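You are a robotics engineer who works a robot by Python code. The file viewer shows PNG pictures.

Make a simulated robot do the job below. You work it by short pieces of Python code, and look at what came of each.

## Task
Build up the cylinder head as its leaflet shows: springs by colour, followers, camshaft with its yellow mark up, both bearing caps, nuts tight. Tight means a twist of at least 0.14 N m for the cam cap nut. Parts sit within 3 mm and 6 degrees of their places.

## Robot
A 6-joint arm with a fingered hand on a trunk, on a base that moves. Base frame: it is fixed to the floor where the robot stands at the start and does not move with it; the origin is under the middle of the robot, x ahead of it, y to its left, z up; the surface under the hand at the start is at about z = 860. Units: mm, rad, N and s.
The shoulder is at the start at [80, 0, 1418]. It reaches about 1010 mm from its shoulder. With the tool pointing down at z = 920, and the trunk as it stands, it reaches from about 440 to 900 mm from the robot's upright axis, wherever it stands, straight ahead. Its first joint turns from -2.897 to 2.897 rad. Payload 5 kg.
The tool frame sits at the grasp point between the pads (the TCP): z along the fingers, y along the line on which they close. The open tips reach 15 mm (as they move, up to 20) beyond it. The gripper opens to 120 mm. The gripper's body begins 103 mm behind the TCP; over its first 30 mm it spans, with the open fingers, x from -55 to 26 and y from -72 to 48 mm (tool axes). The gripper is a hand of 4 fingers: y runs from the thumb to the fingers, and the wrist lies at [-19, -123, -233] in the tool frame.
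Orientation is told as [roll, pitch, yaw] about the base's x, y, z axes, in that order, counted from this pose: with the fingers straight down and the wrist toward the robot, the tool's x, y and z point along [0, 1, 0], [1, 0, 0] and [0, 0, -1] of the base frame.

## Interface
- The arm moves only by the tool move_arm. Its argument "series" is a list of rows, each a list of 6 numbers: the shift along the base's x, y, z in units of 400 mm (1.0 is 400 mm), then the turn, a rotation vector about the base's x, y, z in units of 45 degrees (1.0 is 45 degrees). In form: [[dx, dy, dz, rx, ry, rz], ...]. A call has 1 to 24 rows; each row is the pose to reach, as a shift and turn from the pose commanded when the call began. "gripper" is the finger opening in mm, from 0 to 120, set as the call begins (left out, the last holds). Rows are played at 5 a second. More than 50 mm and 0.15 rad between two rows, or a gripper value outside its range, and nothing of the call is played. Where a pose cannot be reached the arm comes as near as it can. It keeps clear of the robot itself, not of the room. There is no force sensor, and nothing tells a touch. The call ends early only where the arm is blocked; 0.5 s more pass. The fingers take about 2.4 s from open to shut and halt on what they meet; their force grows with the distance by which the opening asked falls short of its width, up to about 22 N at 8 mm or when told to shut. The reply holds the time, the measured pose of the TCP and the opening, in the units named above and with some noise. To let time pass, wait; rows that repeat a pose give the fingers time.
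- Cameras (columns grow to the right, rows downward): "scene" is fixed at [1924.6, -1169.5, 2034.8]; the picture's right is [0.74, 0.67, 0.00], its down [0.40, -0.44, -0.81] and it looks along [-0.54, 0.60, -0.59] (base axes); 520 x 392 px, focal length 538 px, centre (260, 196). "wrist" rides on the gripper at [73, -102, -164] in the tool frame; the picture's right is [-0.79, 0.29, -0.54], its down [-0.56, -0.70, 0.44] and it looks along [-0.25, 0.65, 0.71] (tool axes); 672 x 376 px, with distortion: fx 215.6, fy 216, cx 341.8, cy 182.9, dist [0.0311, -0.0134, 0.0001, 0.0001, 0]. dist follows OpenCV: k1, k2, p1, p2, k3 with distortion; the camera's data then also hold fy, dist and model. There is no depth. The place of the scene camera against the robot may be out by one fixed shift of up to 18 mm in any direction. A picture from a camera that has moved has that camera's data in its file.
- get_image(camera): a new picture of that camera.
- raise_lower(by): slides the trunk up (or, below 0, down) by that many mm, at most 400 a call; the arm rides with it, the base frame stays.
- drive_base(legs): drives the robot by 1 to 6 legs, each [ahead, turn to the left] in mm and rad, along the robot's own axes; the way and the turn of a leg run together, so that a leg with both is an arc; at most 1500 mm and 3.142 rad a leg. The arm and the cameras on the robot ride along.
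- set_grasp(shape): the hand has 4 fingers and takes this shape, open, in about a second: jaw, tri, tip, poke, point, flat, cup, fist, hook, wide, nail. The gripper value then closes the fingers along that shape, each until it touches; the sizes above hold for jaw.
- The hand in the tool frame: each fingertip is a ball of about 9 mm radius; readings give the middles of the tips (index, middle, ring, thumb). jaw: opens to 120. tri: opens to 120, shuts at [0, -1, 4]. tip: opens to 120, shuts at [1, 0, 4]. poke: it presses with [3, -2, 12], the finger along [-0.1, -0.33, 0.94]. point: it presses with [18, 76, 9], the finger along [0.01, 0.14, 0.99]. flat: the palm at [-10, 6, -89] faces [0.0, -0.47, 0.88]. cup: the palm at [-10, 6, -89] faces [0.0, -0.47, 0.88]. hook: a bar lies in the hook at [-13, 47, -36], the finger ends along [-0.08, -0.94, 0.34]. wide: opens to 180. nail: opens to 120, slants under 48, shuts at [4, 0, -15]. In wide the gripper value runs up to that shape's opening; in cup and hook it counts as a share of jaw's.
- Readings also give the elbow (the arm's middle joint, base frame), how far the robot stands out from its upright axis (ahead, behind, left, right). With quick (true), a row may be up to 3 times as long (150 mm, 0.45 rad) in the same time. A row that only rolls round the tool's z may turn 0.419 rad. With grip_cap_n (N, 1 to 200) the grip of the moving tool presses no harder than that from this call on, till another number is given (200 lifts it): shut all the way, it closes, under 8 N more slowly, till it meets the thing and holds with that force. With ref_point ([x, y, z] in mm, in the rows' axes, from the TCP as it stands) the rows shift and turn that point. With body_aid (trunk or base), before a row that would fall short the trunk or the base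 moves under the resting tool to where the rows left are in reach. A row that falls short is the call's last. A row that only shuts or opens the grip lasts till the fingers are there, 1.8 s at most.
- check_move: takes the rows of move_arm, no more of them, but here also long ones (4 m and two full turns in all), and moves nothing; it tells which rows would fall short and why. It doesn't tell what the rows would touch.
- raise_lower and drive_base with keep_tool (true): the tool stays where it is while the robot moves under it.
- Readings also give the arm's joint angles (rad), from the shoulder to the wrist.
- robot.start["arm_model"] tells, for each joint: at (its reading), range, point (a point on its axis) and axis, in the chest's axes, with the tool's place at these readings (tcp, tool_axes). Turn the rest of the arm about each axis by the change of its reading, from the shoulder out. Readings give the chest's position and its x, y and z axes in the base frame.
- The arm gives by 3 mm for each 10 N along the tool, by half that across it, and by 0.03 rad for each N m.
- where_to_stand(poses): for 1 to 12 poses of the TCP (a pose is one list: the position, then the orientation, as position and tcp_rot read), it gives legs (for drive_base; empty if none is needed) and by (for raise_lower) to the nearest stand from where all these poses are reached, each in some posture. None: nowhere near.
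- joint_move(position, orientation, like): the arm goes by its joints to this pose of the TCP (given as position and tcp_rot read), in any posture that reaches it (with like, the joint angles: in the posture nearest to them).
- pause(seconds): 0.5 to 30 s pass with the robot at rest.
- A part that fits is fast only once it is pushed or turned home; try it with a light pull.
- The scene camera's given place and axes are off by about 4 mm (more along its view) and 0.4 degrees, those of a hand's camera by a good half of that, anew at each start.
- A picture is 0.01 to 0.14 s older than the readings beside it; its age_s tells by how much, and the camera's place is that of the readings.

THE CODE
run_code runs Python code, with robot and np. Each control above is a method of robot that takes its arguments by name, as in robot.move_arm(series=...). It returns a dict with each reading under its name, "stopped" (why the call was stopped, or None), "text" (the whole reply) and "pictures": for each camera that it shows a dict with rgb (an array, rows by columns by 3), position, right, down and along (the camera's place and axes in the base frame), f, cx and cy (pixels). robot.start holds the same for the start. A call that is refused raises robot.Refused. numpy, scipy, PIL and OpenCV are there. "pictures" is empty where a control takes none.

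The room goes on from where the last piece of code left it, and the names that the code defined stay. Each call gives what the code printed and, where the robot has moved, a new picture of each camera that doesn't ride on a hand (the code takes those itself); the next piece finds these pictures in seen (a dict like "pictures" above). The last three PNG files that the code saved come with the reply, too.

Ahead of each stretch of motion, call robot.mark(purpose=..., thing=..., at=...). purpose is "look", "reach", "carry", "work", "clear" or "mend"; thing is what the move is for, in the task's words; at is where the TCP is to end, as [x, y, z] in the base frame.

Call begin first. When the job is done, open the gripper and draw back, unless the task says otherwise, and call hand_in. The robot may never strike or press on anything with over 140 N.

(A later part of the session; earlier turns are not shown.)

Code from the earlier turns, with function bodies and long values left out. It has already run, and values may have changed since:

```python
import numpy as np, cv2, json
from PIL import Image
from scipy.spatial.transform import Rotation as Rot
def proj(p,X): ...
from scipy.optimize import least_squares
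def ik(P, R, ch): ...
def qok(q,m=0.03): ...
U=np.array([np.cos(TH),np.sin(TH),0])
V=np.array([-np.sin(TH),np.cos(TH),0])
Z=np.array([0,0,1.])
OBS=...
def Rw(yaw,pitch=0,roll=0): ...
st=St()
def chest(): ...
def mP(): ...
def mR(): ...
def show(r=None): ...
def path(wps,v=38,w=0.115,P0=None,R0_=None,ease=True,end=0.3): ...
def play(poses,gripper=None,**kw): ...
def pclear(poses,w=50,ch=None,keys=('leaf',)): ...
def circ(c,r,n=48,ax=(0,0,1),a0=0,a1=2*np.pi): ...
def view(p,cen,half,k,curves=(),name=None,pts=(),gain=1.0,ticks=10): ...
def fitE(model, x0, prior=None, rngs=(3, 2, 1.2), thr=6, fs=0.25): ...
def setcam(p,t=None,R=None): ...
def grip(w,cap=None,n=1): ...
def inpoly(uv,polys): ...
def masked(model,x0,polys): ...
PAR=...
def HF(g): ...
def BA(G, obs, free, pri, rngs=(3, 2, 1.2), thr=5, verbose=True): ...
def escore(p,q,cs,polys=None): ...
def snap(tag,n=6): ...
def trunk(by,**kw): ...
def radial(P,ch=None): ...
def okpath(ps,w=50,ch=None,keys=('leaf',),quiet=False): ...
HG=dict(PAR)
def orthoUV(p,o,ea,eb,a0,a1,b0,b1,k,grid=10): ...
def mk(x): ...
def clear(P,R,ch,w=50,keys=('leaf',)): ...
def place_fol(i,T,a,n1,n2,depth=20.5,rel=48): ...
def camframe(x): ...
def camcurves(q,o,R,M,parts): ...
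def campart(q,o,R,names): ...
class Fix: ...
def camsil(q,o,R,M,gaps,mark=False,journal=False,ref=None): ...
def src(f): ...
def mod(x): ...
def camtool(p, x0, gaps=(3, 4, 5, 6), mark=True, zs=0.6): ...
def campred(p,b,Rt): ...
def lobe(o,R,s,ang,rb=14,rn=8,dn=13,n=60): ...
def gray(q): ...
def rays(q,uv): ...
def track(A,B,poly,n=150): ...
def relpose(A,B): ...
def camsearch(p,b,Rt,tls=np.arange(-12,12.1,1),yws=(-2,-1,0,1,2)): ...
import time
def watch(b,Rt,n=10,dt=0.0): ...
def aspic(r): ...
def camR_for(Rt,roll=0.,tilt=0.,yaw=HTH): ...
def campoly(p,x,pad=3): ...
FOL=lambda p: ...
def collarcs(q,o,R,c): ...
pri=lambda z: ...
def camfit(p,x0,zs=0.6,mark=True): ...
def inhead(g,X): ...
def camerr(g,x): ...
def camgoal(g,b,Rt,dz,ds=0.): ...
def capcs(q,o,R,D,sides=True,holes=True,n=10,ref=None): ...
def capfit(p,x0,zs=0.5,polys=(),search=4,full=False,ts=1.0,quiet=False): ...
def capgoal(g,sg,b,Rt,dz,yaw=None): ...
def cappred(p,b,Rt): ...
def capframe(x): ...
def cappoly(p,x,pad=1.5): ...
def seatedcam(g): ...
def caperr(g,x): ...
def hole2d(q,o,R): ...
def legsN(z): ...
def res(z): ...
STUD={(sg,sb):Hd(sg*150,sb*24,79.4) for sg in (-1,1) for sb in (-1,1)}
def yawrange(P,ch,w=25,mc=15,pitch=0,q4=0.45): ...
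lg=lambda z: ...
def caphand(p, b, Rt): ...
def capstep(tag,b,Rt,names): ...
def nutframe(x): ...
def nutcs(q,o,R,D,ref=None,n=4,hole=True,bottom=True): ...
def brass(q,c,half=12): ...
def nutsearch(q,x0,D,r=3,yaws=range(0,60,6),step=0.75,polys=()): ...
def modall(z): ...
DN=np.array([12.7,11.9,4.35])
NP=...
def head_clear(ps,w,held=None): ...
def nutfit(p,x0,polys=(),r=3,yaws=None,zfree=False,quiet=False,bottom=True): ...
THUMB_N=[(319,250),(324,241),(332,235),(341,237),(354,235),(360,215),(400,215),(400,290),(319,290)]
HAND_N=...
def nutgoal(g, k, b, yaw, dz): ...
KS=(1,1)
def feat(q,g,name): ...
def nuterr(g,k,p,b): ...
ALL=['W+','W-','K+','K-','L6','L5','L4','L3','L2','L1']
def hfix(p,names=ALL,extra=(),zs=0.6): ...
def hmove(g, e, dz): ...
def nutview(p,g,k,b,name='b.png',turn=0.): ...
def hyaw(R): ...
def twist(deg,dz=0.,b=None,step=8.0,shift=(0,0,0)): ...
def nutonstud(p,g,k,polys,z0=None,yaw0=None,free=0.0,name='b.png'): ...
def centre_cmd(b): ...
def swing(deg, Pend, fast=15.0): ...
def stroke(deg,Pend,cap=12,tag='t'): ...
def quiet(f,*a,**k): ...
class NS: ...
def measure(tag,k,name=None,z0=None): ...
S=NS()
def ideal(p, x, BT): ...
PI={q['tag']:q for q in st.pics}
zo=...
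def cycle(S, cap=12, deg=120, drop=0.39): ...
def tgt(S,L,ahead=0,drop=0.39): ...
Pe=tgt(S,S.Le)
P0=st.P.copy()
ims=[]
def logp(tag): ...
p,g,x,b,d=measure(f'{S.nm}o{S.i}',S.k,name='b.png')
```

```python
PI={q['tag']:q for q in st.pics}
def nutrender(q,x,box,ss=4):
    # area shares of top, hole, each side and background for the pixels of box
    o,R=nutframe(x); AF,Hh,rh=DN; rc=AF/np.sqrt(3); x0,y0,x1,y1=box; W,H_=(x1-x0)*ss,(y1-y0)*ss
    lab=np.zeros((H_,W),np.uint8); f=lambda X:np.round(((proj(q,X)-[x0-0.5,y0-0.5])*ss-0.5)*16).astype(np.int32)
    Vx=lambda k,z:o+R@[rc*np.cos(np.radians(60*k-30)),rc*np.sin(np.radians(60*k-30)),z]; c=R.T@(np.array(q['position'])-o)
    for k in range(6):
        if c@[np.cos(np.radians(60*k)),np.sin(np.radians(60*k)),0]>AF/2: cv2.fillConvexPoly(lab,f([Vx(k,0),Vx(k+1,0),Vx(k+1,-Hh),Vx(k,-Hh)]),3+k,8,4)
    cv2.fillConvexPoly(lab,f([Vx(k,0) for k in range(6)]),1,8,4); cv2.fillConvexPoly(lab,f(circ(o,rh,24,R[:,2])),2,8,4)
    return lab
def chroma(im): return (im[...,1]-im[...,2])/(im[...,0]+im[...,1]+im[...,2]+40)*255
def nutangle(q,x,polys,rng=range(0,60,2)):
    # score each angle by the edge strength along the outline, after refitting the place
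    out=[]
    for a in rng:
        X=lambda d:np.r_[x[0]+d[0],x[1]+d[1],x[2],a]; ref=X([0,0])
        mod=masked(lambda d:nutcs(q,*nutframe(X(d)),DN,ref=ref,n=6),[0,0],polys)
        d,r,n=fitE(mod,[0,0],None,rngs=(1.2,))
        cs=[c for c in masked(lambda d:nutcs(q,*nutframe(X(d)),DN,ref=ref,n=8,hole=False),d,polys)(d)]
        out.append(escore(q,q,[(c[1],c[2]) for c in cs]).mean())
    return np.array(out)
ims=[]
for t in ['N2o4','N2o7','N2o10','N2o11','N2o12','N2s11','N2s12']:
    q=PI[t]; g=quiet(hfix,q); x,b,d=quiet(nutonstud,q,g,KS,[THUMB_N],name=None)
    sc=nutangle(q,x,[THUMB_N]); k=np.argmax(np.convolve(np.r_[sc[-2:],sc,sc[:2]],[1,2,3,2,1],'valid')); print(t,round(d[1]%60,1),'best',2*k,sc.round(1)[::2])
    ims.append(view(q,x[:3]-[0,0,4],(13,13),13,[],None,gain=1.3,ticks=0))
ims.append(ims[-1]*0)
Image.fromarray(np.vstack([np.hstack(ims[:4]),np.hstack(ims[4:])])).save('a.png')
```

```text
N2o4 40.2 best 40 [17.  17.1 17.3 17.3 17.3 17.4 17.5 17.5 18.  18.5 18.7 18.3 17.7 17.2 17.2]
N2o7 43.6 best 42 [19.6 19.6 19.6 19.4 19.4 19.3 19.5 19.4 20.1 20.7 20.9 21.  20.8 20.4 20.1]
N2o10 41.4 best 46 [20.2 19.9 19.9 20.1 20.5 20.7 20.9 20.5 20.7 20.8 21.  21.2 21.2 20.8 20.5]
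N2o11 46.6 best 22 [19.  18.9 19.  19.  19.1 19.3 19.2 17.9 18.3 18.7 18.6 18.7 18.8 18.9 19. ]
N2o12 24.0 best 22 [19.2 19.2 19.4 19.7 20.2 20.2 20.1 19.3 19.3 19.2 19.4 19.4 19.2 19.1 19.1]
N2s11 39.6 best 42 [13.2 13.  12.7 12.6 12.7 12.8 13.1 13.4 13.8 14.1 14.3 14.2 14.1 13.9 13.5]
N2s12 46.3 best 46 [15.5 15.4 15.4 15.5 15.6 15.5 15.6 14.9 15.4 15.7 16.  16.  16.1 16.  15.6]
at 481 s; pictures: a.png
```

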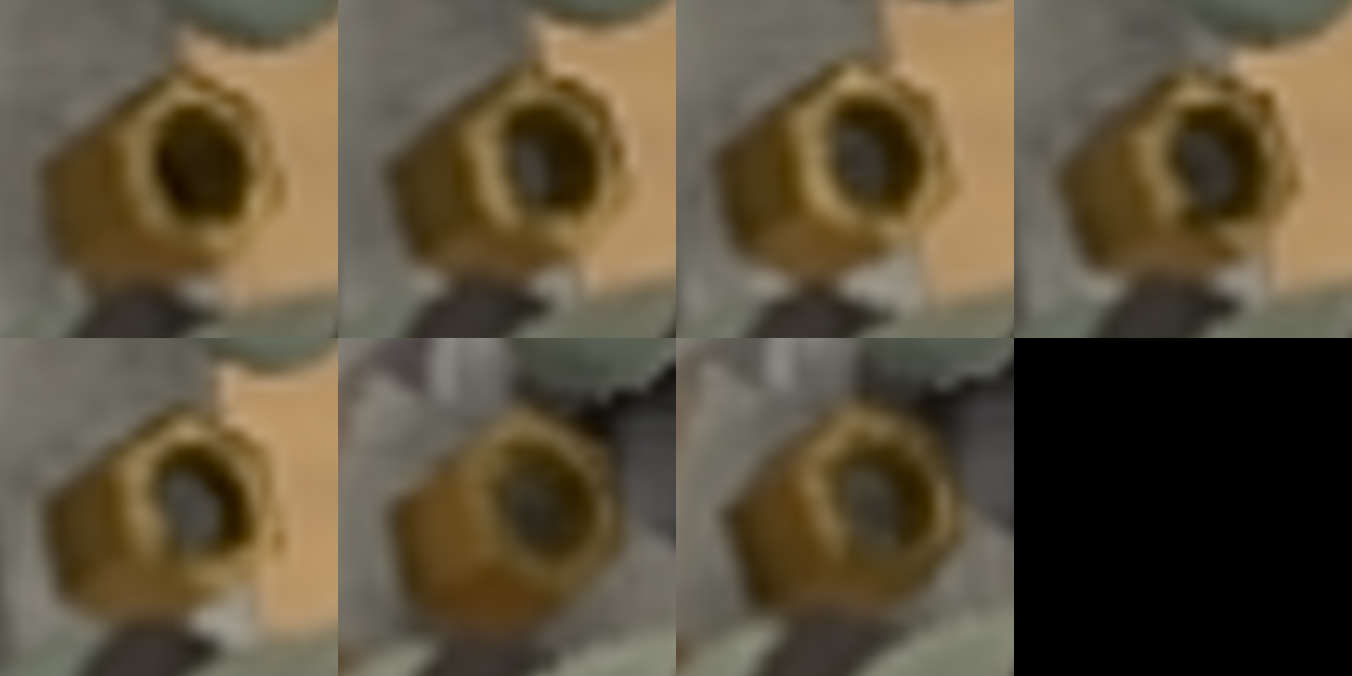

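```python
from scipy.optimize import minimize
def nutmatch(q,x,polys,angles=range(0,60,3),name=None):
    u=proj(q,x[:3]-[0,0,5])[0]; box=(int(u[0])-14,int(u[1])-13,int(u[0])+15,int(u[1])+14); ss=6
    im=q['f32'][box[1]:box[3],box[0]:box[2]].astype(np.float32); Hh,W=im.shape[:2]
    dn=lambda m:cv2.resize(cv2.GaussianBlur(m.astype(np.float32),(0,0),0.42*ss),(W,Hh),interpolation=cv2.INTER_AREA)
    un=sum(dn(nutrender(q,np.r_[x[:3],a],box,ss)>0) for a in (0,15,30,45))>0.08
    yy,xx=np.mgrid[box[1]:box[3],box[0]:box[2]]; occ=inpoly(np.c_[xx.ravel(),yy.ravel()],polys).reshape(Hh,W)
    bg=cv2.inpaint(np.clip(im,0,255).astype(np.uint8),(un|occ).astype(np.uint8),2,cv2.INPAINT_NS).astype(np.float32)
    use=un&~occ&(dn(nutrender(q,x,box,ss)==2)<0.9)
    def cost(d,a,ret=False):
        lab=nutrender(q,np.r_[x[0]+d[0],x[1]+d[1],x[2],a],box,ss); ks=[k for k in np.unique(lab) if k>0]
        A=np.stack([dn(lab==k) for k in ks],-1); y=im-bg*(1-A.sum(-1))[...,None]; Au=A[use]
        prior=np.array([[200,160,90] if k==1 else [50,35,10] if k==2 else [105,72,25] for k in ks],float)
        c=np.linalg.solve(Au.T@Au+0.5*np.eye(len(ks)),Au.T@y[use]+0.5*prior); r=y-A@c
        if ret: return im-r
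        return np.log1p((r[use]**2).sum(-1)/300).mean()
    out=[]; d=np.zeros(2)
    for a in angles:
        o=minimize(cost,d,args=(a,),method='Nelder-Mead',options=dict(initial_simplex=d+np.array([[0,0],[0.3,0],[0,0.3]]),xatol=0.04,fatol=1e-3,maxfev=30)); d=o.x; out.append((o.fun,*d))
    out=np.array(out); A=np.array(angles,float); k=np.argmin(out[:,0]); n=len(A); idx=[(k+j)%n for j in (-2,-1,0,1,2)]
    c=np.polyfit(np.arange(-2,3),out[idx,0],2); a=(A[k]+np.clip(-c[1]/2/c[0],-1,1)*(A[1]-A[0]))%60
    return a,out[k,1:],out[:,0],cost(out[k,1:],a,True),im
ims=[];t0=time.time()
for t in ['N2o4','N2o7','N2o10','N2o11','N2o12','N2s11','N2s12']:
    q=PI[t]; g=quiet(hfix,q); x,b,d=quiet(nutonstud,q,g,KS,[THUMB_N],name=None)
    a,dd,sc,mod,im=nutmatch(q,x,[THUMB_N]); print(t,round(d[1]%60,1),'match',round(a,1),dd.round(2),round(sc.min(),3),round(sc.max(),3))
    ims.append(np.vstack([cv2.resize(np.clip(i,0,255).astype(np.uint8),None,fx=6.5,fy=6.5,interpolation=cv2.INTER_CUBIC) for i in (im,mod)]))
Image.fromarray(np.hstack(ims)).save('a.png'); print(time.time()-t0)
```

```text
N2o4 40.2 match 39.9 [0.3 0.1] 0.45 0.634
N2o7 43.6 match 40.4 [0.24 0.13] 0.521 0.759
N2o10 41.4 match 39.1 [0.  0.1] 0.47 0.75
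N2o11 46.6 match 44.9 [0.21 0.14] 0.521 0.722
N2o12 24.0 match 37.0 [0.07 0.18] 0.478 0.769
N2s11 39.6 match 39.3 [-0.11  0.16] 0.33 0.461
N2s12 46.3 match 46.7 [-0.1  -0.06] 0.464 0.605
24.10845446586609
at 481 s; pictures: a.png
```

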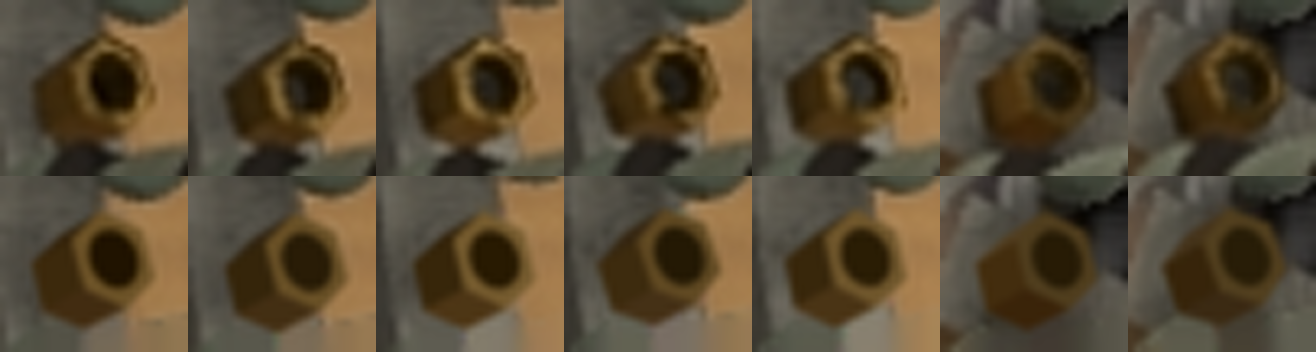

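```python
def measure(tag,k,name=None,z0=None):
    p=snap(tag,4); g=quiet(hfix,p); x,b,d=quiet(nutonstud,p,g,k,[THUMB_N],name=name,z0=z0)
    a,dd,sc,_,_=nutmatch(p,x,[THUMB_N],angles=range(0,60,5)); d[1]=a; x[3]=a
    cap=p['P'][2]-(g['hz']+79.4); p['overcap']=cap
    print(f"  {tag}: gap {d[0]:.2f} top z {x[2]:.2f} angle {d[1]%60:.1f} tool {b.round(2)} in hand {(d[1]-hyaw(p['R'])+30)%60-30:.1f} TCP over cap {cap:.1f}")
    return p,g,x,b,d
S.floor-=1.0; print(S.floor,tgt(S,S.Ls),tgt(S,S.Le))
def watched(S,parts=3,deg=120,back=120):
    global ims
    S.i+=1; z=S.floor
    play(swing(back,np.r_[tgt(S,S.Ls)[:2],z])); p,g,x,b,d=measure(f'{S.nm}s{S.i}',S.k); S.Ls.append(np.r_[ideal(p,x,S.BT),S.turn])
    grip(0,cap=200); Pe=np.r_[tgt(S,S.Le)[:2],z]; P0=st.P.copy(); ims=[]; logp(f'{S.nm}c{S.i}')
    for j in range(parts):
        play(twist(-deg/parts,0,b=np.zeros(3),shift=P0+(Pe-P0)*(j+1)/parts*deg/120-st.P)); logp(f'{S.nm}t{S.i}_{j}')
    grip(25); S.turn+=deg
    p,g,x,b,d=measure(f'{S.nm}o{S.i}',S.k,name='b.png'); S.log.append((S.i,d[0],x[2],d[1]%60))
    if deg==120: S.Le.append(np.r_[ideal(p,x,S.BT),S.turn])
    Image.fromarray(np.hstack(ims)).save('a.png')
watched(S)
```

```text
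1036.7562353726269 [ 964.68   89.3  1036.76] [ 964.41   90.29 1036.76]
  N2s13: gap -0.68 top z 1036.88 angle 37.1 tool [0.   1.08 2.31] in hand 5.3 TCP over cap 13.5
N2c13 tips [ 2.6 13.   4.1] [ -2.3 -12.1   2.5] w 11.0 yaw 271.82 yaw err -0.23 err [2.2 1.5 1.9]
N2t13_0 tips [ 3.7 12.3  4.4] [ -2.8 -12.9   2.9] w 9.3 yaw 232.0 yaw err -0.05 err [2.7 0.6 1.5]
N2t13_1 tips [ 2.1 11.2  4.6] [10.2  2.7 -1.1] w 6.4 yaw 191.95 yaw err -0.1 err [ 0.1 -4.5  4.6]
N2t13_2 tips [2.7 9.4 3.7] [ 9.7  4.4 -0.4] w 2.4 yaw 151.66 yaw err -0.39 err [-2.5 -0.7  4.1]
  N2o13: gap -0.06 top z 1036.52 angle 9.2 tool [ 0.72 -0.09  3.48] in hand -22.5 TCP over cap 15.3
at 492 s; pictures: scene, b.png, a.png
```

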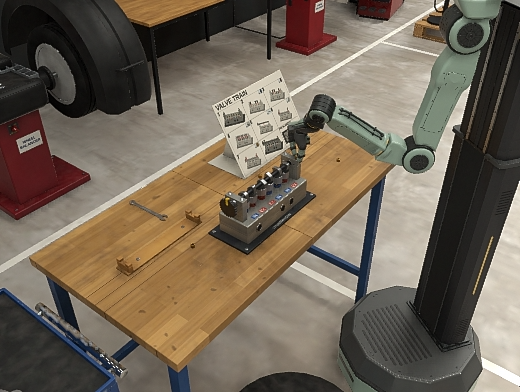

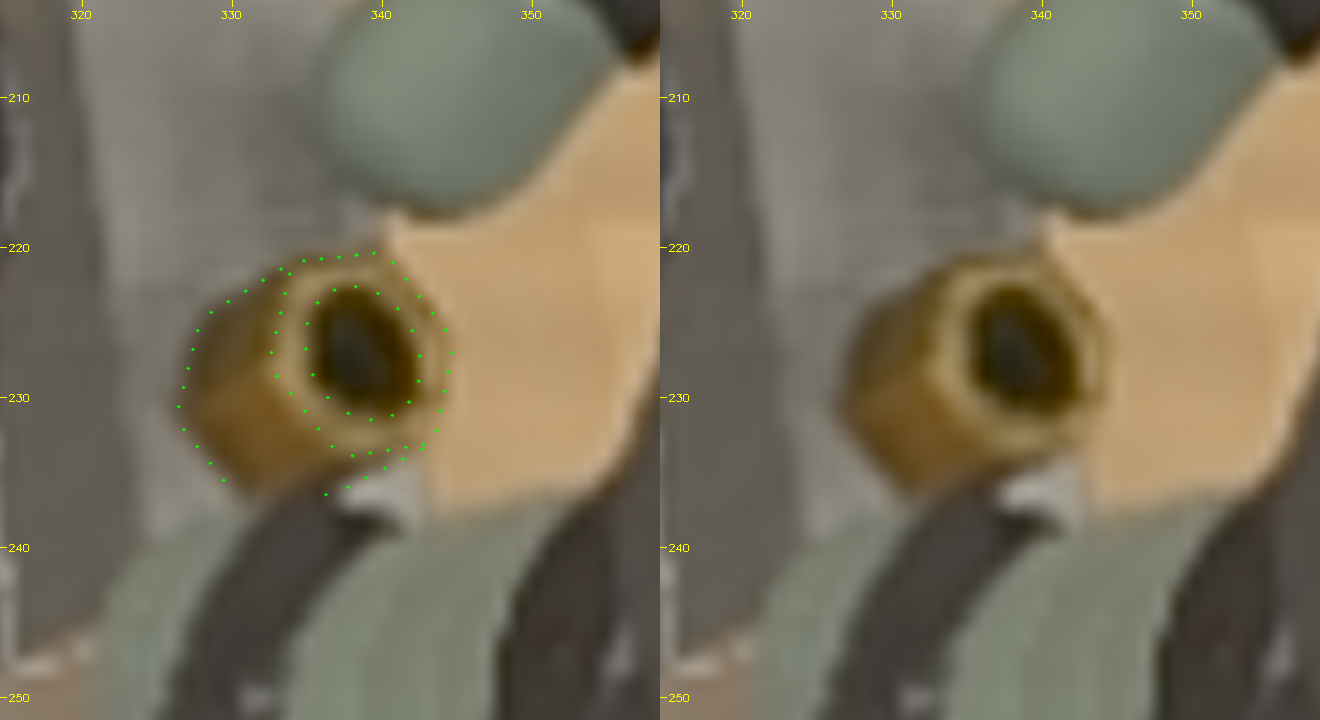

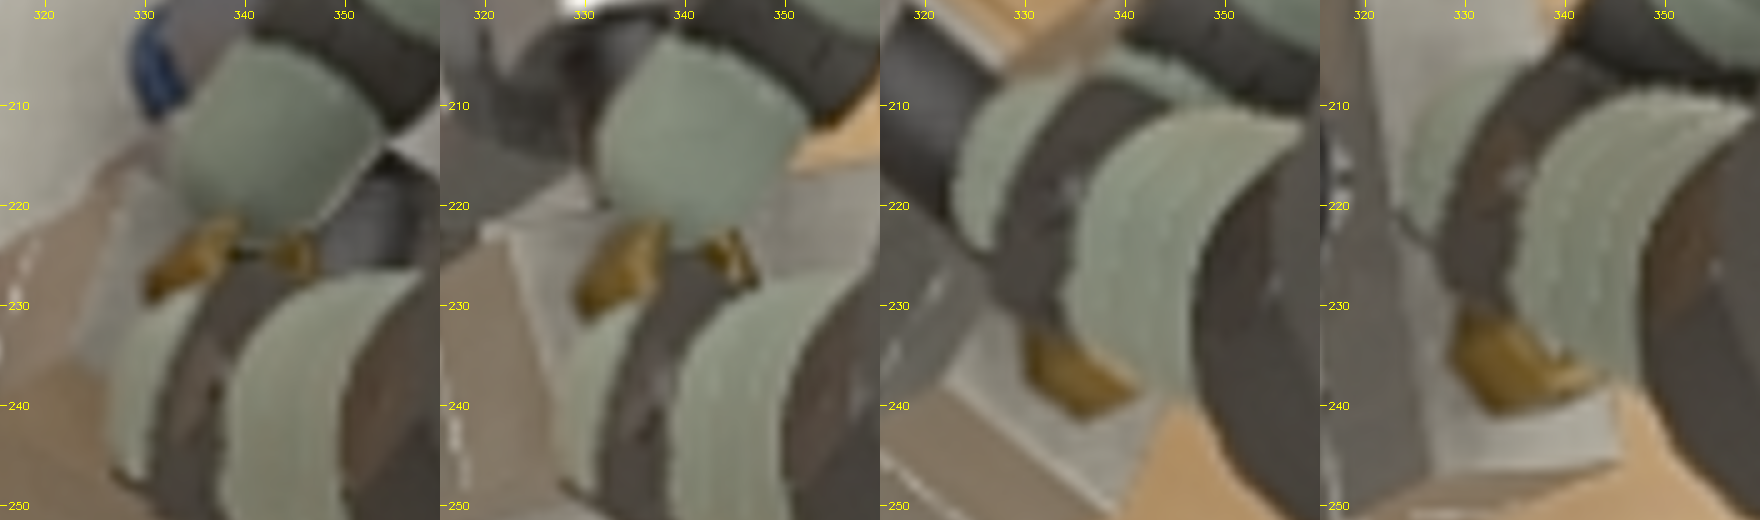

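```python
PI={q['tag']:q for q in st.pics}
def relrot(A,B):
    # turn and shift of the hand between two pictures at nearly the same pose, from all static texture
    m=np.full((376,672),255,np.uint8); cv2.fillPoly(m,[np.array([(300,250),(315,195),(345,150),(395,105),(440,105),(672,155),(672,376),(555,376),(470,300),(440,260),(390,305),(330,290)],np.int32)],0)
    m[:8]=0;m[-8:]=0;m[:,:8]=0;m[:,-8:]=0
    f=lambda g:np.clip(128+2*(g-cv2.GaussianBlur(g,(0,0),5)),0,255).astype(np.uint8); ga,gb=f(gray(A)),f(gray(B))
    pts=cv2.goodFeaturesToTrack(ga,500,0.02,6,mask=m).reshape(-1,2).astype(np.float32)
    n,s_,e=cv2.calcOpticalFlowPyrLK(ga,gb,pts,None,winSize=(15,15),maxLevel=2,criteria=(3,50,0.001)); k=s_.ravel()>0; pts,n=pts[k],n[k]
    d=rays(A,pts); d/=np.linalg.norm(d,axis=1,keepdims=True); c=np.array(A['position']); t=np.full(len(d),4000.)
    t=np.where(d[:,2]<-0.05,np.minimum(t,(200-c[2])/np.minimum(d[:,2],-0.05)),t)
    H=HF(HG); boxes=[OBS['table'],OBS['head'],OBS['leaf'],(H(0,0,45),[U,V,Z],np.array([14,130,28]))]+[(H(sg*150,0,40),[U,V,Z],np.array([36,11,40])) for sg in (-1,1)]
    for o,ax,h in boxes:
        Ax=np.array(ax); oo=Ax@(c-o); dd=d@Ax.T; t1=(-np.array(h)-oo)/dd; t2=(np.array(h)-oo)/dd; tn=np.minimum(t1,t2).max(1); tf=np.maximum(t1,t2).min(1); t=np.where((tn<tf)&(tn>0),np.minimum(t,tn),t)
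    X=c+d*t[:,None]
    def cam(x):
        q={k:A[k] for k in ('f','fy','cx','cy','dist','rawpos','rawR')}; q['P']=A['P']+x[:3]; q['R']=Rot.from_rotvec(np.radians(x[3:])).as_matrix()@A['R']; setcam(q); return q
    off=pts-proj(A,X)
    o=least_squares(lambda x:(proj(cam(x),X)+off-n).ravel(),np.zeros(6),loss='cauchy',f_scale=0.1)
    return A['R'].T@o.x[:3],o.x[3:],np.median(np.abs(o.fun)),len(X)
for a,b_ in [(f'N2t{i}',f'N2o{i}') for i in range(1,12)]+[('N2t12_2','N2o12'),('N2t13_2','N2o13'),('N2s12','N2c12'),('N2s13','N2c13'),('N2t12_0','N2t13_0')]:
    dP,dr,r,n=relrot(PI[a],PI[b_]); print(a,b_,'shift(tool)',dP.round(2),'turn',dr.round(3),round(r,2),n)
```

```text
N2t1 N2o1 shift(tool) [ 0.08 -1.12  1.03] turn [ 0.3  -0.33 -0.09] 0.05 500
N2t2 N2o2 shift(tool) [ 0.24 -0.94  0.18] turn [ 0.09 -0.24  0.23] 0.04 500
N2t3 N2o3 shift(tool) [-0.72 -0.05  0.29] turn [ 0.07 -0.21  0.27] 0.04 495
N2t4 N2o4 shift(tool) [-0.12  0.11  0.14] turn [ 0.15 -0.24  0.13] 0.04 500
N2t5 N2o5 shift(tool) [ 0.94  0.43 -0.8 ] turn [ 0.04 -0.07 -0.17] 0.04 500
N2t6 N2o6 shift(tool) [-0.    0.47  0.05] turn [ 0.15 -0.31  0.13] 0.04 500
N2t7 N2o7 shift(tool) [0.87 0.39 0.68] turn [ 0.06 -0.18  0.22] 0.04 500
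N2t8 N2o8 shift(tool) [0.99 0.53 0.18] turn [ 0.06 -0.16  0.27] 0.04 500
N2t9 N2o9 shift(tool) [ 2.29  0.7  -0.05] turn [ 0.08 -0.23  0.09] 0.05 500
N2t10 N2o10 shift(tool) [ 0.28 -1.15 -0.2 ] turn [ 0.28 -0.29  0.1 ] 0.05 500
N2t11 N2o11 shift(tool) [ 1.15  0.22 -1.1 ] turn [-0.04 -0.03  0.32] 0.04 500
N2t12_2 N2o12 shift(tool) [-0.22  0.2  -0.  ] turn [ 0.01 -0.09  0.09] 0.04 500
N2t13_2 N2o13 shift(tool) [-3.82 -2.22  0.78] turn [ 0.28 -0.35  0.08] 0.06 500
N2s12 N2c12 shift(tool) [-0.42  0.16  0.45] turn [ 0.07 -0.19 -0.07] 0.05 295
N2s13 N2c13 shift(tool) [ 1.43 -0.08  0.48] turn [-0.11 -0.08  0.01] 0.06 324
N2t12_0 N2t13_0 shift(tool) [ 1.4  -0.7   0.67] turn [0.09 0.01 0.16] 0.06 370
at 492 s; pictures: none, as the robot has not moved
```

```python
for a,b_ in [('camlift4','camlift5'),('camheld','camheld2'),('campre3','camheld4'),('C1at','C1held'),('C2at','C2held'),('B1at','B1held'),('F5at','F5held'),('v1down','v1rel'),('v2down','v2rel'),('v4down','v4rel'),('f1down','f1rel'),('f2down','f2rel'),('f4down','f4rel'),('f6down','f6rel')]:
    if a in PI and b_ in PI:
        dP,dr,r,n=relrot(PI[a],PI[b_]); print(a,b_,'shift(tool)',dP.round(2),'turn',dr.round(3),round(r,2),n)
print(robot.start.keys())
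print({k:v for k,v in robot.start.items() if k not in ('pictures','arm_model','text')})
print(robot.start['text'][:3000])
```

```text
camlift4 camlift5 shift(tool) [0.44 0.08 0.43] turn [ 0.   -0.   -0.01] 0.07 304
camheld camheld2 shift(tool) [ 0.49 -0.94  1.51] turn [0.09 0.04 0.13] 0.1 325
campre3 camheld4 shift(tool) [0.   0.31 0.98] turn [-0.02  0.1   0.09] 0.08 306
C1at C1held shift(tool) [ 0.15  0.12 -0.45] turn [-0.06 -0.08  0.02] 0.06 228
C2at C2held shift(tool) [ 0.09 -0.63  0.25] turn [0.16 0.02 0.01] 0.11 207
B1at B1held shift(tool) [-0.28 -0.12 -0.38] turn [-0.04 -0.05  0.  ] 0.1 238
F5at F5held shift(tool) [-0.03  0.   -0.57] turn [-0.06  0.04 -0.  ] 0.04 182
v1down v1rel shift(tool) [ 0.11 -0.19 -0.15] turn [-0.03 -0.02  0.01] 0.04 280
v2down v2rel shift(tool) [0.16 0.23 0.15] turn [-0.02  0.04  0.02] 0.05 318
v4down v4rel shift(tool) [0.03 0.   0.05] turn [ 0. -0.  0.] 0.02 342
f1down f1rel shift(tool) [0.09 0.08 0.08] turn [-0.02  0.01 -0.01] 0.03 277
f2down f2rel shift(tool) [-0.22  0.26 -0.09] turn [0.01 0.03 0.  ] 0.03 280
f4down f4rel shift(tool) [-0.11 -0.01 -0.45] turn [-0.02  0.04 -0.02] 0.04 311
f6down f6rel shift(tool) [ 0.16  0.07 -0.61] turn [ 0.01 -0.03 -0.  ] 0.06 303
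dict_keys(['stopped', 'text', 'time', 'position', 'tcp_rot', 'gripper_width', 'shape', 'fingertips', 'joint angles', 'elbow', 'trunk travel left (down, up)', 'robot x, y, heading', 'stands out', 'chest position', 'chest axes', 'pictures', 'arm_model'])
{'stopped': None, 'time': 0.0, 'position': [715.9, -1.9, 1213.7], 'tcp_rot': [0.0, -0.002, 0.001], 'gripper_width': 119.5, 'shape': 'jaw', 'fingertips': [[8.0, 68.1, 4.4], [-13.9, 69.2, 4.6], [-36.0, 68.5, -1.3], [0.0, -69.9, 2.3]], 'joint angles': [0.042, 0.805, 0.0, 1.854, 0.028, -2.011, -0.021], 'elbow': [398.4, -12.4, 1161.5], 'trunk travel left (down, up)': [-697.0, 143.0], 'robot x, y, heading': [0.4, -1.2, 0.003], 'stands out': [807.0, 296.0, 338.0, 338.0], 'chest position': [-0.9, -1.0, 1417.8], 'chest axes': [[1.0, 0.0, -0.0001], [0.0, 1.0, 0.0], [0.0001, 0.0, 1.0]]}
time: 0.0
position: [715.9, -1.9, 1213.7]
tcp_rot: [0.0, -0.002, 0.001]
gripper_width: 119.5
shape: jaw
fingertips: [[8.0, 68.1, 4.4], [-13.9, 69.2, 4.6], [-36.0, 68.5, -1.3], [0.0, -69.9, 2.3]]
joint angles: [0.042, 0.805, 0.0, 1.854, 0.028, -2.011, -0.021]
elbow: [398.4, -12.4, 1161.5]
trunk travel left (down, up): [-697.0, 143.0]
robot x, y, heading: [0.4, -1.2, 0.003]
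stands out: [807.0, 296.0, 338.0, 338.0]
chest position: [-0.9, -1.0, 1417.8]
chest axes: [[1.0, 0.0, -0.0001], [0.0, 1.0, 0.0], [0.0001, 0.0, 1.0]]
at 492 s; pictures: none, as the robot has not moved
```

```python
def Rcmd(yaw,pitch): return Rw(yaw,pitch)
def goto_open(S,yaw,pitch,Pend):
    deg=(yaw-hyaw(st.R)+180)%360-180; ps=swing(deg,Pend) if abs(deg)>30 else twist(deg,b=np.zeros(3),shift=np.array(Pend)-st.P)
    Rf=Rcmd(yaw,pitch); D=Rot.from_matrix(Rf@ps[-1][1].T).as_rotvec()
    ps[-2]=(ps[-2][0],Rot.from_rotvec(D*0.35).as_matrix()@ps[-2][1]); ps[-1]=(ps[-1][0],Rot.from_rotvec(D*0.8).as_matrix()@ps[-1][1]); ps.append((ps[-1][0],Rf))
    assert min(pclear(ps,25))>0; play(ps)
S.i+=1
A=tgt(S,S.Ls); goto_open(S,259,-4,np.r_[A[:2],1036.6]); show()
p,g,x,b,d=measure(f'{S.nm}s{S.i}',S.k,name='b.png')
```

```text
t 495.1 stop None pos [965.5, 89.4, 1038.7] rot [   0.11   -3.72 -101.07] w 24.7 err [0.91 0.27 2.1 ] [ 0.25 -0.17 -0.06] chest [1413.4  347.8   -2.1 1527.2]
  tips [[0.9, 21.0, 5.5], [-11.3, -3.8, -55.6], [-33.6, -7.2, -65.4], [-0.4, -23.3, 3.2]] q [0.918, 0.122, 0.0, 1.967, 0.686, -1.773, -1.0]
  N2s14: gap -0.78 top z 1036.60 angle 9.3 tool [ 0.21 -0.02  2.11] in hand -9.6 TCP over cap 13.2
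at 495 s; pictures: scene, b.png
```

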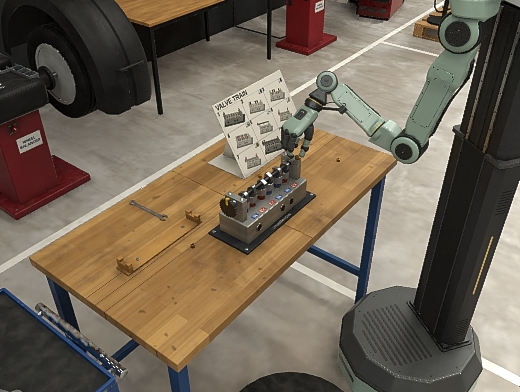

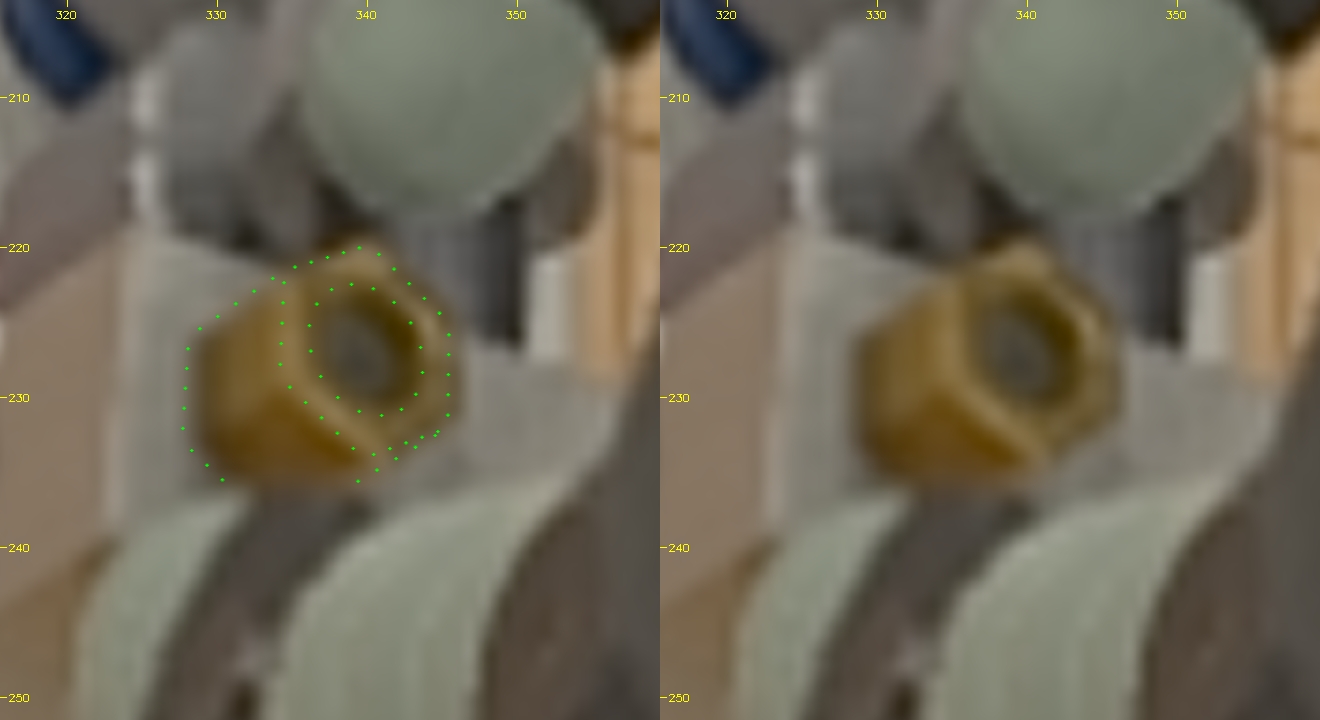

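```python
ims=[]
play([(st.P+[0,0,-0.4],st.R)]*7,gripper=0,grip_cap_n=200); logp('N2c14')
for j in range(3):
    play(twist(-13,0,b=np.array([0.5,0,2.]),step=4)); logp(f'N2t14_{j}')
    t=np.array(st.last['fingertips'])
    if t[3,2]<1.0 or t[0,0]-t[3,0]>11: break
Image.fromarray(np.hstack(ims)).save('a.png')
```

```text
N2c14 tips [ 2.  12.2  4.9] [  1.2 -14.    3.1] w 8.4 yaw 258.64 yaw err -0.36 err [0.4 2.4 0.8]
N2t14_0 tips [ 2.  12.2  4.9] [ -1.9 -13.4   2.3] w 7.8 yaw 245.92 yaw err -0.08 err [3.  0.3 1.5]
N2t14_1 tips [ 2.9 12.   4.8] [ -4.2 -13.8   2.1] w 7.2 yaw 233.66 yaw err 0.66 err [ 3.7 -1.1  2.3]
N2t14_2 tips [2.6 7.7 4.1] [11.3  2.2 -2.4] w 7.5 yaw 220.03 yaw err 0.03 err [ 0.9 -3.4  2.5]
at 502 s; pictures: scene, a.png
```

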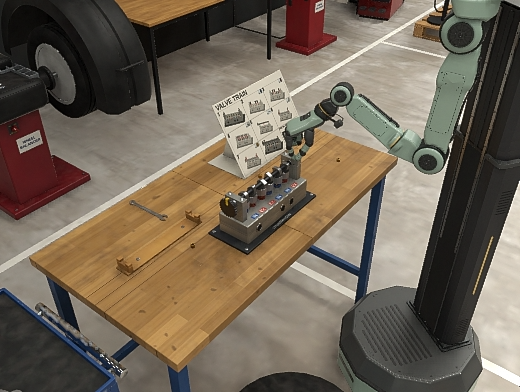

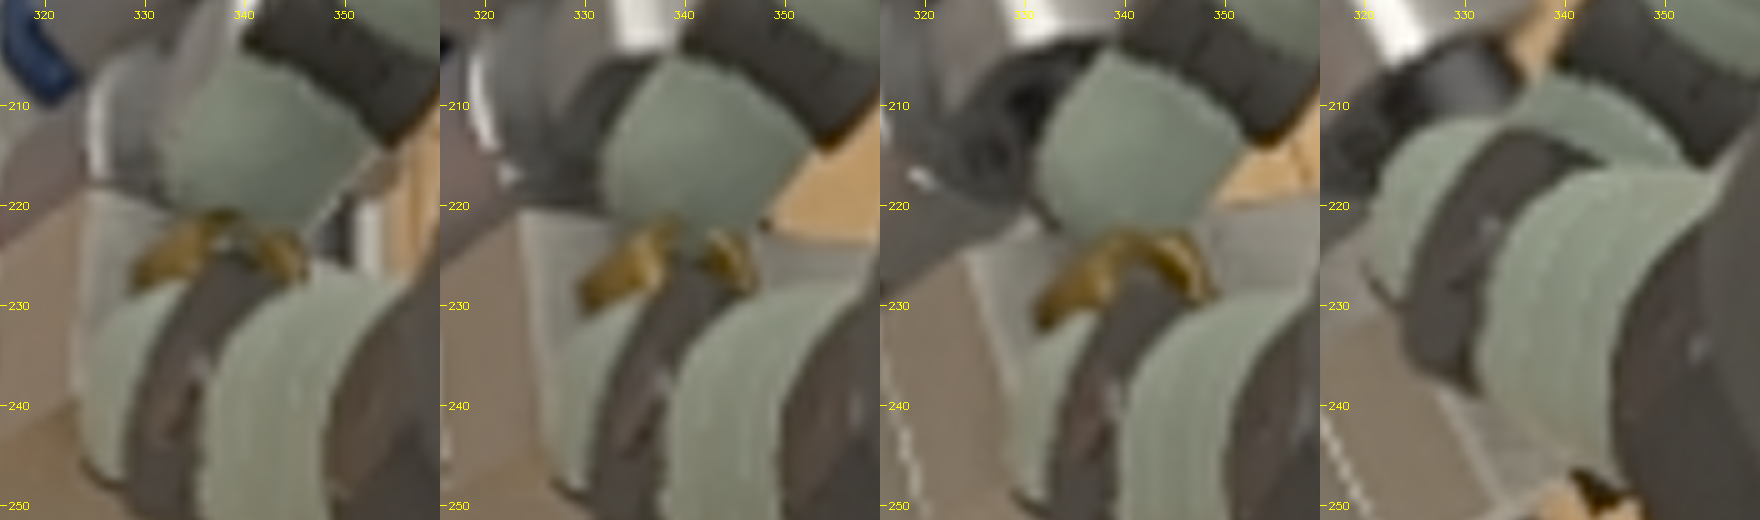

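```python
PI={q['tag']:q for q in st.pics}
def trueyaw(p):
    g=dict(PAR)
    for k in range(6): g[f"p{p['id']}_{k}"]=0.
    polys=campoly(p,seatedcam(HG),pad=1)[2:]+[HAND_N]+FOL(p)
    g,sd=BA(g,[(p,ALL,polys)],['hx','hy','hz','hth'],{'hz':(PAR['hz'],1.0),'hth':(PAR['hth'],1.0)},rngs=(3,2,1.5,1.0),verbose=False)
    return g['hth'],sd['hth'],g
for t in ['N2s12','N2c12','N2t12_0','N2t12_1','N2t12_2','N2s13','N2c13','N2t13_0','N2t13_1','N2s14','N2c14','N2t14_0','N2t14_1','N2t14_2']:
    q=PI[t]; th,sd,g=trueyaw(q); e=(hyaw(q['R'])-hyaw(q['cR'])+180)%360-180
    sp=HF(g)(150,24,91.3); bt=q['R'].T@(sp-q['P'])
    print(t,'cmd yaw',round(hyaw(q['cR']),1),'read err',round(e,2),'by picture',round(e-(th-3.98),2),'+-',round(sd,2),'stud in tool',bt.round(1),'q',q['q'][4:])
```

```text
N2s12 cmd yaw 272.0 read err -0.17 by picture -0.33 +- 0.06 stud in tool [ 0.7 -0.5  2.2] q [0.686, -1.911, -1.154]
N2c12 cmd yaw 272.0 read err -0.34 by picture -0.38 +- 0.06 stud in tool [ 0.8 -0.2  2. ] q [0.686, -1.911, -1.152]
N2t12_0 cmd yaw 232.0 read err -0.05 by picture -0.01 +- 0.05 stud in tool [0.7 0.2 2.8] q [0.389, -1.611, -0.56]
N2t12_1 cmd yaw 192.0 read err -0.27 by picture -0.05 +- 0.04 stud in tool [ 1.1 -0.2  3.4] q [-0.15, -1.52, 0.211]
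N2t12_2 cmd yaw 152.0 read err -0.1 by picture -0.13 +- 0.07 stud in tool [0.3 0.2 3.4] q [-0.604, -1.791, 0.922]
N2s13 cmd yaw 272.0 read err -0.23 by picture -0.22 +- 0.06 stud in tool [0.1 0.8 1.3] q [0.682, -1.913, -1.155]
N2c13 cmd yaw 272.0 read err -0.23 by picture -0.21 +- 0.06 stud in tool [-1.3  0.9  1.3] q [0.684, -1.911, -1.155]
N2t13_0 cmd yaw 232.0 read err -0.05 by picture 0.14 +- 0.05 stud in tool [-0.9  0.7  2. ] q [0.389, -1.609, -0.56]
N2t13_1 cmd yaw 192.0 read err -0.1 by picture 0.08 +- 0.04 stud in tool [-3.5 -2.   4.6] q [-0.15, -1.517, 0.215]
N2s14 cmd yaw 259.0 read err -0.07 by picture -0.14 +- 0.06 stud in tool [ 0.2 -0.1  1.1] q [0.686, -1.773, -1.0]
N2c14 cmd yaw 259.0 read err -0.36 by picture -0.34 +- 0.06 stud in tool [ 0.2 -0.3  0.7] q [0.682, -1.77, -0.998]
N2t14_0 cmd yaw 246.0 read err -0.08 by picture -0.03 +- 0.06 stud in tool [-0.4 -0.1 -0.1] q [0.588, -1.653, -0.815]
N2t14_1 cmd yaw 233.0 read err 0.66 by picture 0.61 +- 0.06 stud in tool [-3.   0.3  1.6] q [0.468, -1.553, -0.614]
N2t14_2 cmd yaw 220.0 read err 0.03 by picture 0.1 +- 0.05 stud in tool [-3.5 -1.7  1.6] q [0.281, -1.456, -0.363]
at 502 s; pictures: none, as the robot has not moved
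```

```python
grip(25); show()
p,g,x,b,d=measure(f'{S.nm}o{S.i}',S.k,name='b.png')
dP,dr,r,n=relrot(PI['N2t14_2'],p); print('release: shift(tool)',dP.round(2),'turn',dr.round(3))
th,sd,g=trueyaw(p); print('unloaded yaw err',round((hyaw(p['R'])-hyaw(p['cR'])+180)%360-180-(th-3.98),2))
```

```text
t 503.4 stop None pos [967.8, 90.1, 1039.5] rot [   0.29   -3.78 -140.26] w 25.4 err [2.96 0.72 3.3 ] [-0.08 -0.35 -0.24] chest [1413.1  348.9   -2.1 1526.4]
  tips [[0.7, 21.4, 5.7], [-10.4, -4.5, -55.5], [-33.7, -7.7, -66.3], [0.9, -23.4, 2.9]] q [0.778, -0.061, 0.0, 2.178, 0.281, -1.457, -0.367]
  N2o14: gap -0.44 top z 1037.85 angle 6.9 tool [-0.27  0.85  1.7 ] in hand 27.1 TCP over cap 13.1
release: shift(tool) [-2.93 -2.38  0.6 ] turn [ 0.16 -0.04 -0.23]
unloaded yaw err -0.07
at 503 s; pictures: scene, b.png
```

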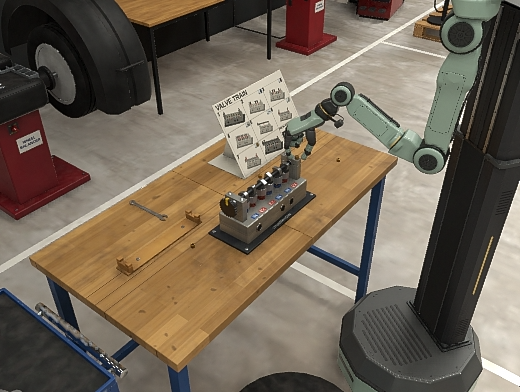

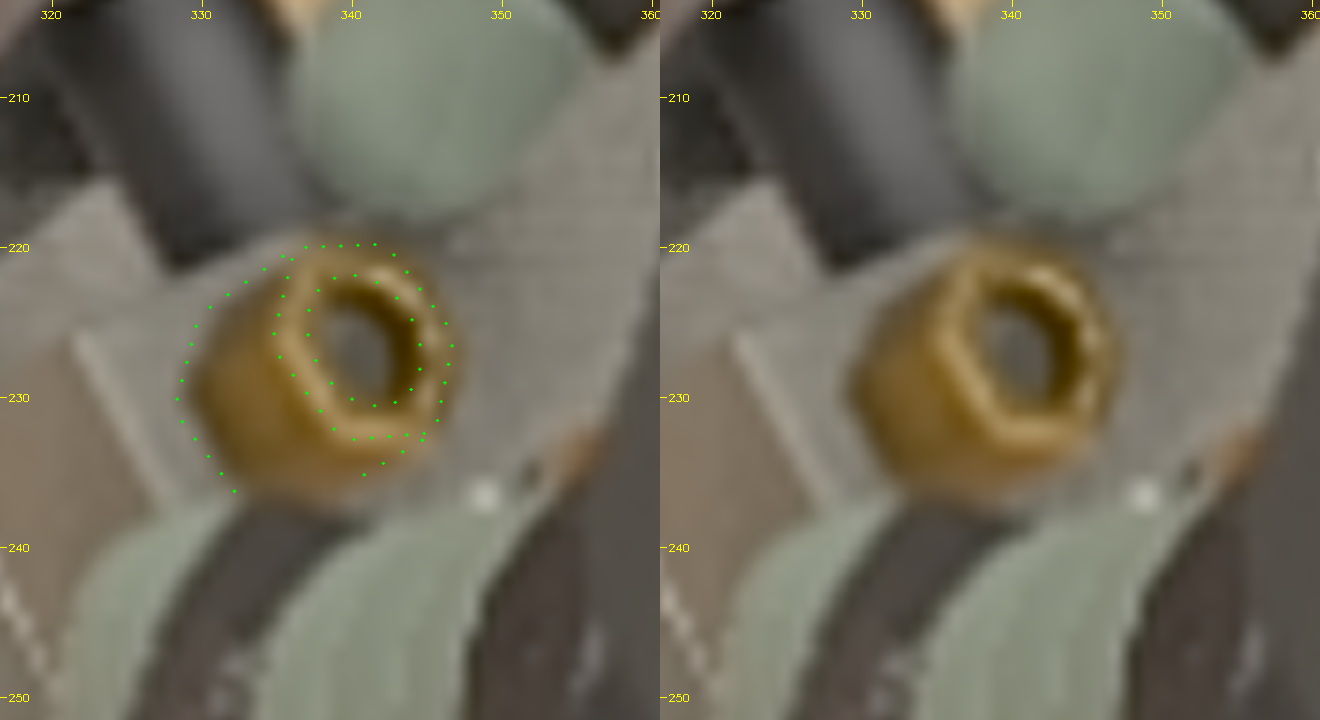

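```python
c=chest()
def yr(P,ch,m=0.03,pitch=0):
    r,d=radial(P,ch); ys=np.arange(round(r)-140,round(r)+141,2); ok=[]
    for y in ys:
        q=ik(P,Rw(y,pitch),ch); ok.append(qok(q,m) and q[3]>0.5 and clear(P,Rw(y,pitch),ch,25)>15)
    ok=np.array(ok); i=len(ys)//2
    if not ok[i]: return None
    a=i; b=i
    while a>0 and ok[a-1]: a-=1
    while b<len(ys)-1 and ok[b+1]: b+=1
    return int(ys[a]),int(ys[b]),int(ys[b]-ys[a])
for zt in (1400,1430,1460,1490,1527,1558):
    ch=(c[0],c[1],c[2],zt); print(zt,[(k,yr(v+[0,0,18],ch)) for k,v in STUD.items() if k!=(1,1)])
    print('     N4',[(round(y),None if ik(NP['N4'][:3],Rw(y),ch) is None else ik(NP['N4'][:3],Rw(y),ch)[3].round(2)) for y in (221.5,)],'N3',[(y,round(clear(NP['N3'][:3]+[0,0,2],Rw(y),ch,23))) for y in (69,129,249,309)],'N1',[(y,round(clear(NP['N1'][:3]+[0,0,2],Rw(y),ch,23))) for y in (102,162,222,282)])
print(st.last['trunk travel left (down, up)'])
```

```text
1400 [((-1, -1), (153, 323, 170)), ((-1, 1), (166, 308, 142)), ((1, -1), (169, 241, 72))]
     N4 [(222, np.float64(0.74))] N3 [(69, -1), (129, 2), (249, 4), (309, 11)] N1 [(102, 80), (162, 69), (222, 69), (282, -999)]
1430 [((-1, -1), (145, 339, 194)), ((-1, 1), (158, 318, 160)), ((1, -1), (155, 255, 100))]
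     N4 [(222, np.float64(0.59))] N3 [(69, -999), (129, 2), (249, 4), (309, -999)] N1 [(102, 78), (162, 68), (222, 69), (282, -999)]
1460 [((-1, -1), (135, 335, 200)), ((-1, 1), (150, 328, 178)), ((1, -1), (145, 265, 120))]
     N4 [(222, None)] N3 [(69, -999), (129, 2), (249, 4), (309, -999)] N1 [(102, 77), (162, 66), (222, 69), (282, -999)]
1490 [((-1, -1), (109, 331, 222)), ((-1, 1), (142, 354, 212)), ((1, -1), (137, 273, 136))]
     N4 [(222, None)] N3 [(69, -999), (129, 2), (249, 4), (309, -999)] N1 [(102, 77), (162, 66), (222, 69), (282, -999)]
1527 [((-1, -1), (115, 323, 208)), ((-1, 1), (128, 346, 218)), ((1, -1), (127, 283, 156))]
     N4 [(222, None)] N3 [(69, -999), (129, 2), (249, 4), (309, -999)] N1 [(102, 77), (162, 65), (222, 69), (282, 74)]
1558 [((-1, -1), (121, 319, 198)), ((-1, 1), (108, 338, 230)), ((1, -1), (121, 291, 170))]
     N4 [(222, None)] N3 [(69, -999), (129, 2), (249, 4), (309, -999)] N1 [(102, 77), (162, 66), (222, 69), (282, 74)]
[-809.0, 31.0]
at 503 s; pictures: none, as the robot has not moved
```

```python
for pt in (-4,-6):
    for zt in (1556,1455):
        ch=(c[0],c[1],c[2],zt); print(pt,zt,[(k,yr(v+[0,0,18],ch,pitch=pt)) for k,v in STUD.items() if k!=(1,1)], 'N4',None if ik(NP['N4'][:3],Rw(221.5,pt),ch) is None else ik(NP['N4'][:3],Rw(221.5,pt),ch)[3].round(2))
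ch=(c[0],c[1],c[2],1556)
print([(y,ik(STUD[(1,-1)]+[0,0,z],Rw(y,-5),ch)[5].round(3)) for y in (112,116,120,290,294,296,300) for z in (19,33)])
print([(y,[round(min(clear(STUD[(1,-1)]+[0,0,14],Rw(y,-5),ch,25),999))]) for y in range(110,301,20)])
```

```text
-4 1556 [((-1, -1), (125, 315, 190)), ((-1, 1), (114, 334, 220)), ((1, -1), (119, 291, 172))] N4 None
-4 1455 [((-1, -1), (135, 331, 196)), ((-1, 1), (148, 328, 180)), ((1, -1), (141, 267, 126))] N4 0.57
-6 1556 [((-1, -1), (129, 315, 186)), ((-1, 1), (118, 330, 212)), ((1, -1), (119, 291, 172))] N4 None
-6 1455 [((-1, -1), (135, 329, 194)), ((-1, 1), (148, 330, 182)), ((1, -1), (139, 271, 132))] N4 0.62
[(112, np.float64(-2.04)), (112, np.float64(-2.067)), (116, np.float64(-2.004)), (116, np.float64(-2.03)), (120, np.float64(-1.966)), (120, np.float64(-1.993)), (290, np.float64(-1.957)), (290, np.float64(-1.983)), (294, np.float64(-1.989)), (294, np.float64(-2.016)), (296, np.float64(-2.005)), (296, np.float64(-2.031)), (300, np.float64(-2.036)), (300, np.float64(-2.062))]
[(110, [-999]), (130, [108]), (150, [94]), (170, [83]), (190, [77]), (210, [77]), (230, [82]), (250, [89]), (270, [98]), (290, [108])]
at 503 s; pictures: none, as the robot has not moved
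```

```python
robot.mark(purpose='clear',thing='cam cap nut',at=[float(a) for a in mP()+[0,0,28]])
trunk(28)
n=NP['N1']; robot.mark(purpose='reach',thing='cam cap nut',at=[float(a) for a in n[:3]+[0,0,2]])
PT=-4; Rn=Rw(n[3]+180,PT); Ph=n[:3]+[0,0,2+30]
ps=path([(st.P+[-3,90,2],st.R),(Ph+[0,-25,65],Rn),(Ph,Rn)],v=40)
assert okpath(ps,26); print(head_clear(ps,26))
play(ps); show()
p=snap('N1hover')
x,b,cs=nutfit(p,n,polys=[THUMB_N]); a,dd,sc,_,_=nutmatch(p,x,[THUMB_N],angles=range(0,60,4)); print(a,dd)
view(p,x[:3],(35,32),15,[cs],'a.png',gain=1.4)
```

```text
t 504.3 stop None pos [967.1, 90.2, 1066.8] rot [   0.29   -3.78 -140.26] w 25.7 err [ 2.26  0.82 -0.5 ] [-0.08 -0.35 -0.24] chest [1413.3  347.4   -2.1 1557.5]
  tips [[0.7, 21.4, 5.7], [-10.4, -4.5, -55.5], [-33.7, -7.7, -66.3], [0.9, -23.4, 2.9]] q [0.778, -0.065, 0.0, 2.173, 0.281, -1.45, -0.368]
rows 12 clear 66 q4min 1.54 q6min -1.6 maxdq 0.12
[18, 20, 46, 80, 109, 136, 164, 192, 218, 232, 238, 241]
t 507.2 stop None pos [944.8, 396.2, 903.7] rot [   0.29   -4.01 -137.8 ] w 25.7 err [ 2.3  1.  -0.2] [-0.22 -0.18  0.22] chest [1413.2  348.1   -2.1 1557.7]
  tips [[0.7, 21.4, 5.7], [-10.4, -4.5, -55.5], [-33.7, -7.7, -66.3], [0.9, -23.4, 2.9]] q [1.63, 0.068, 0.0, 1.534, 0.7, -1.435, -1.36]
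nut [941.91 394.95 871.9   47.15] res 0.184 39 | tool [-1.17  0.75 31.93] turn in hand 4.9
48.16917572198343 [-0.09 -0.17]
at 507 s; pictures: scene, a.png
```

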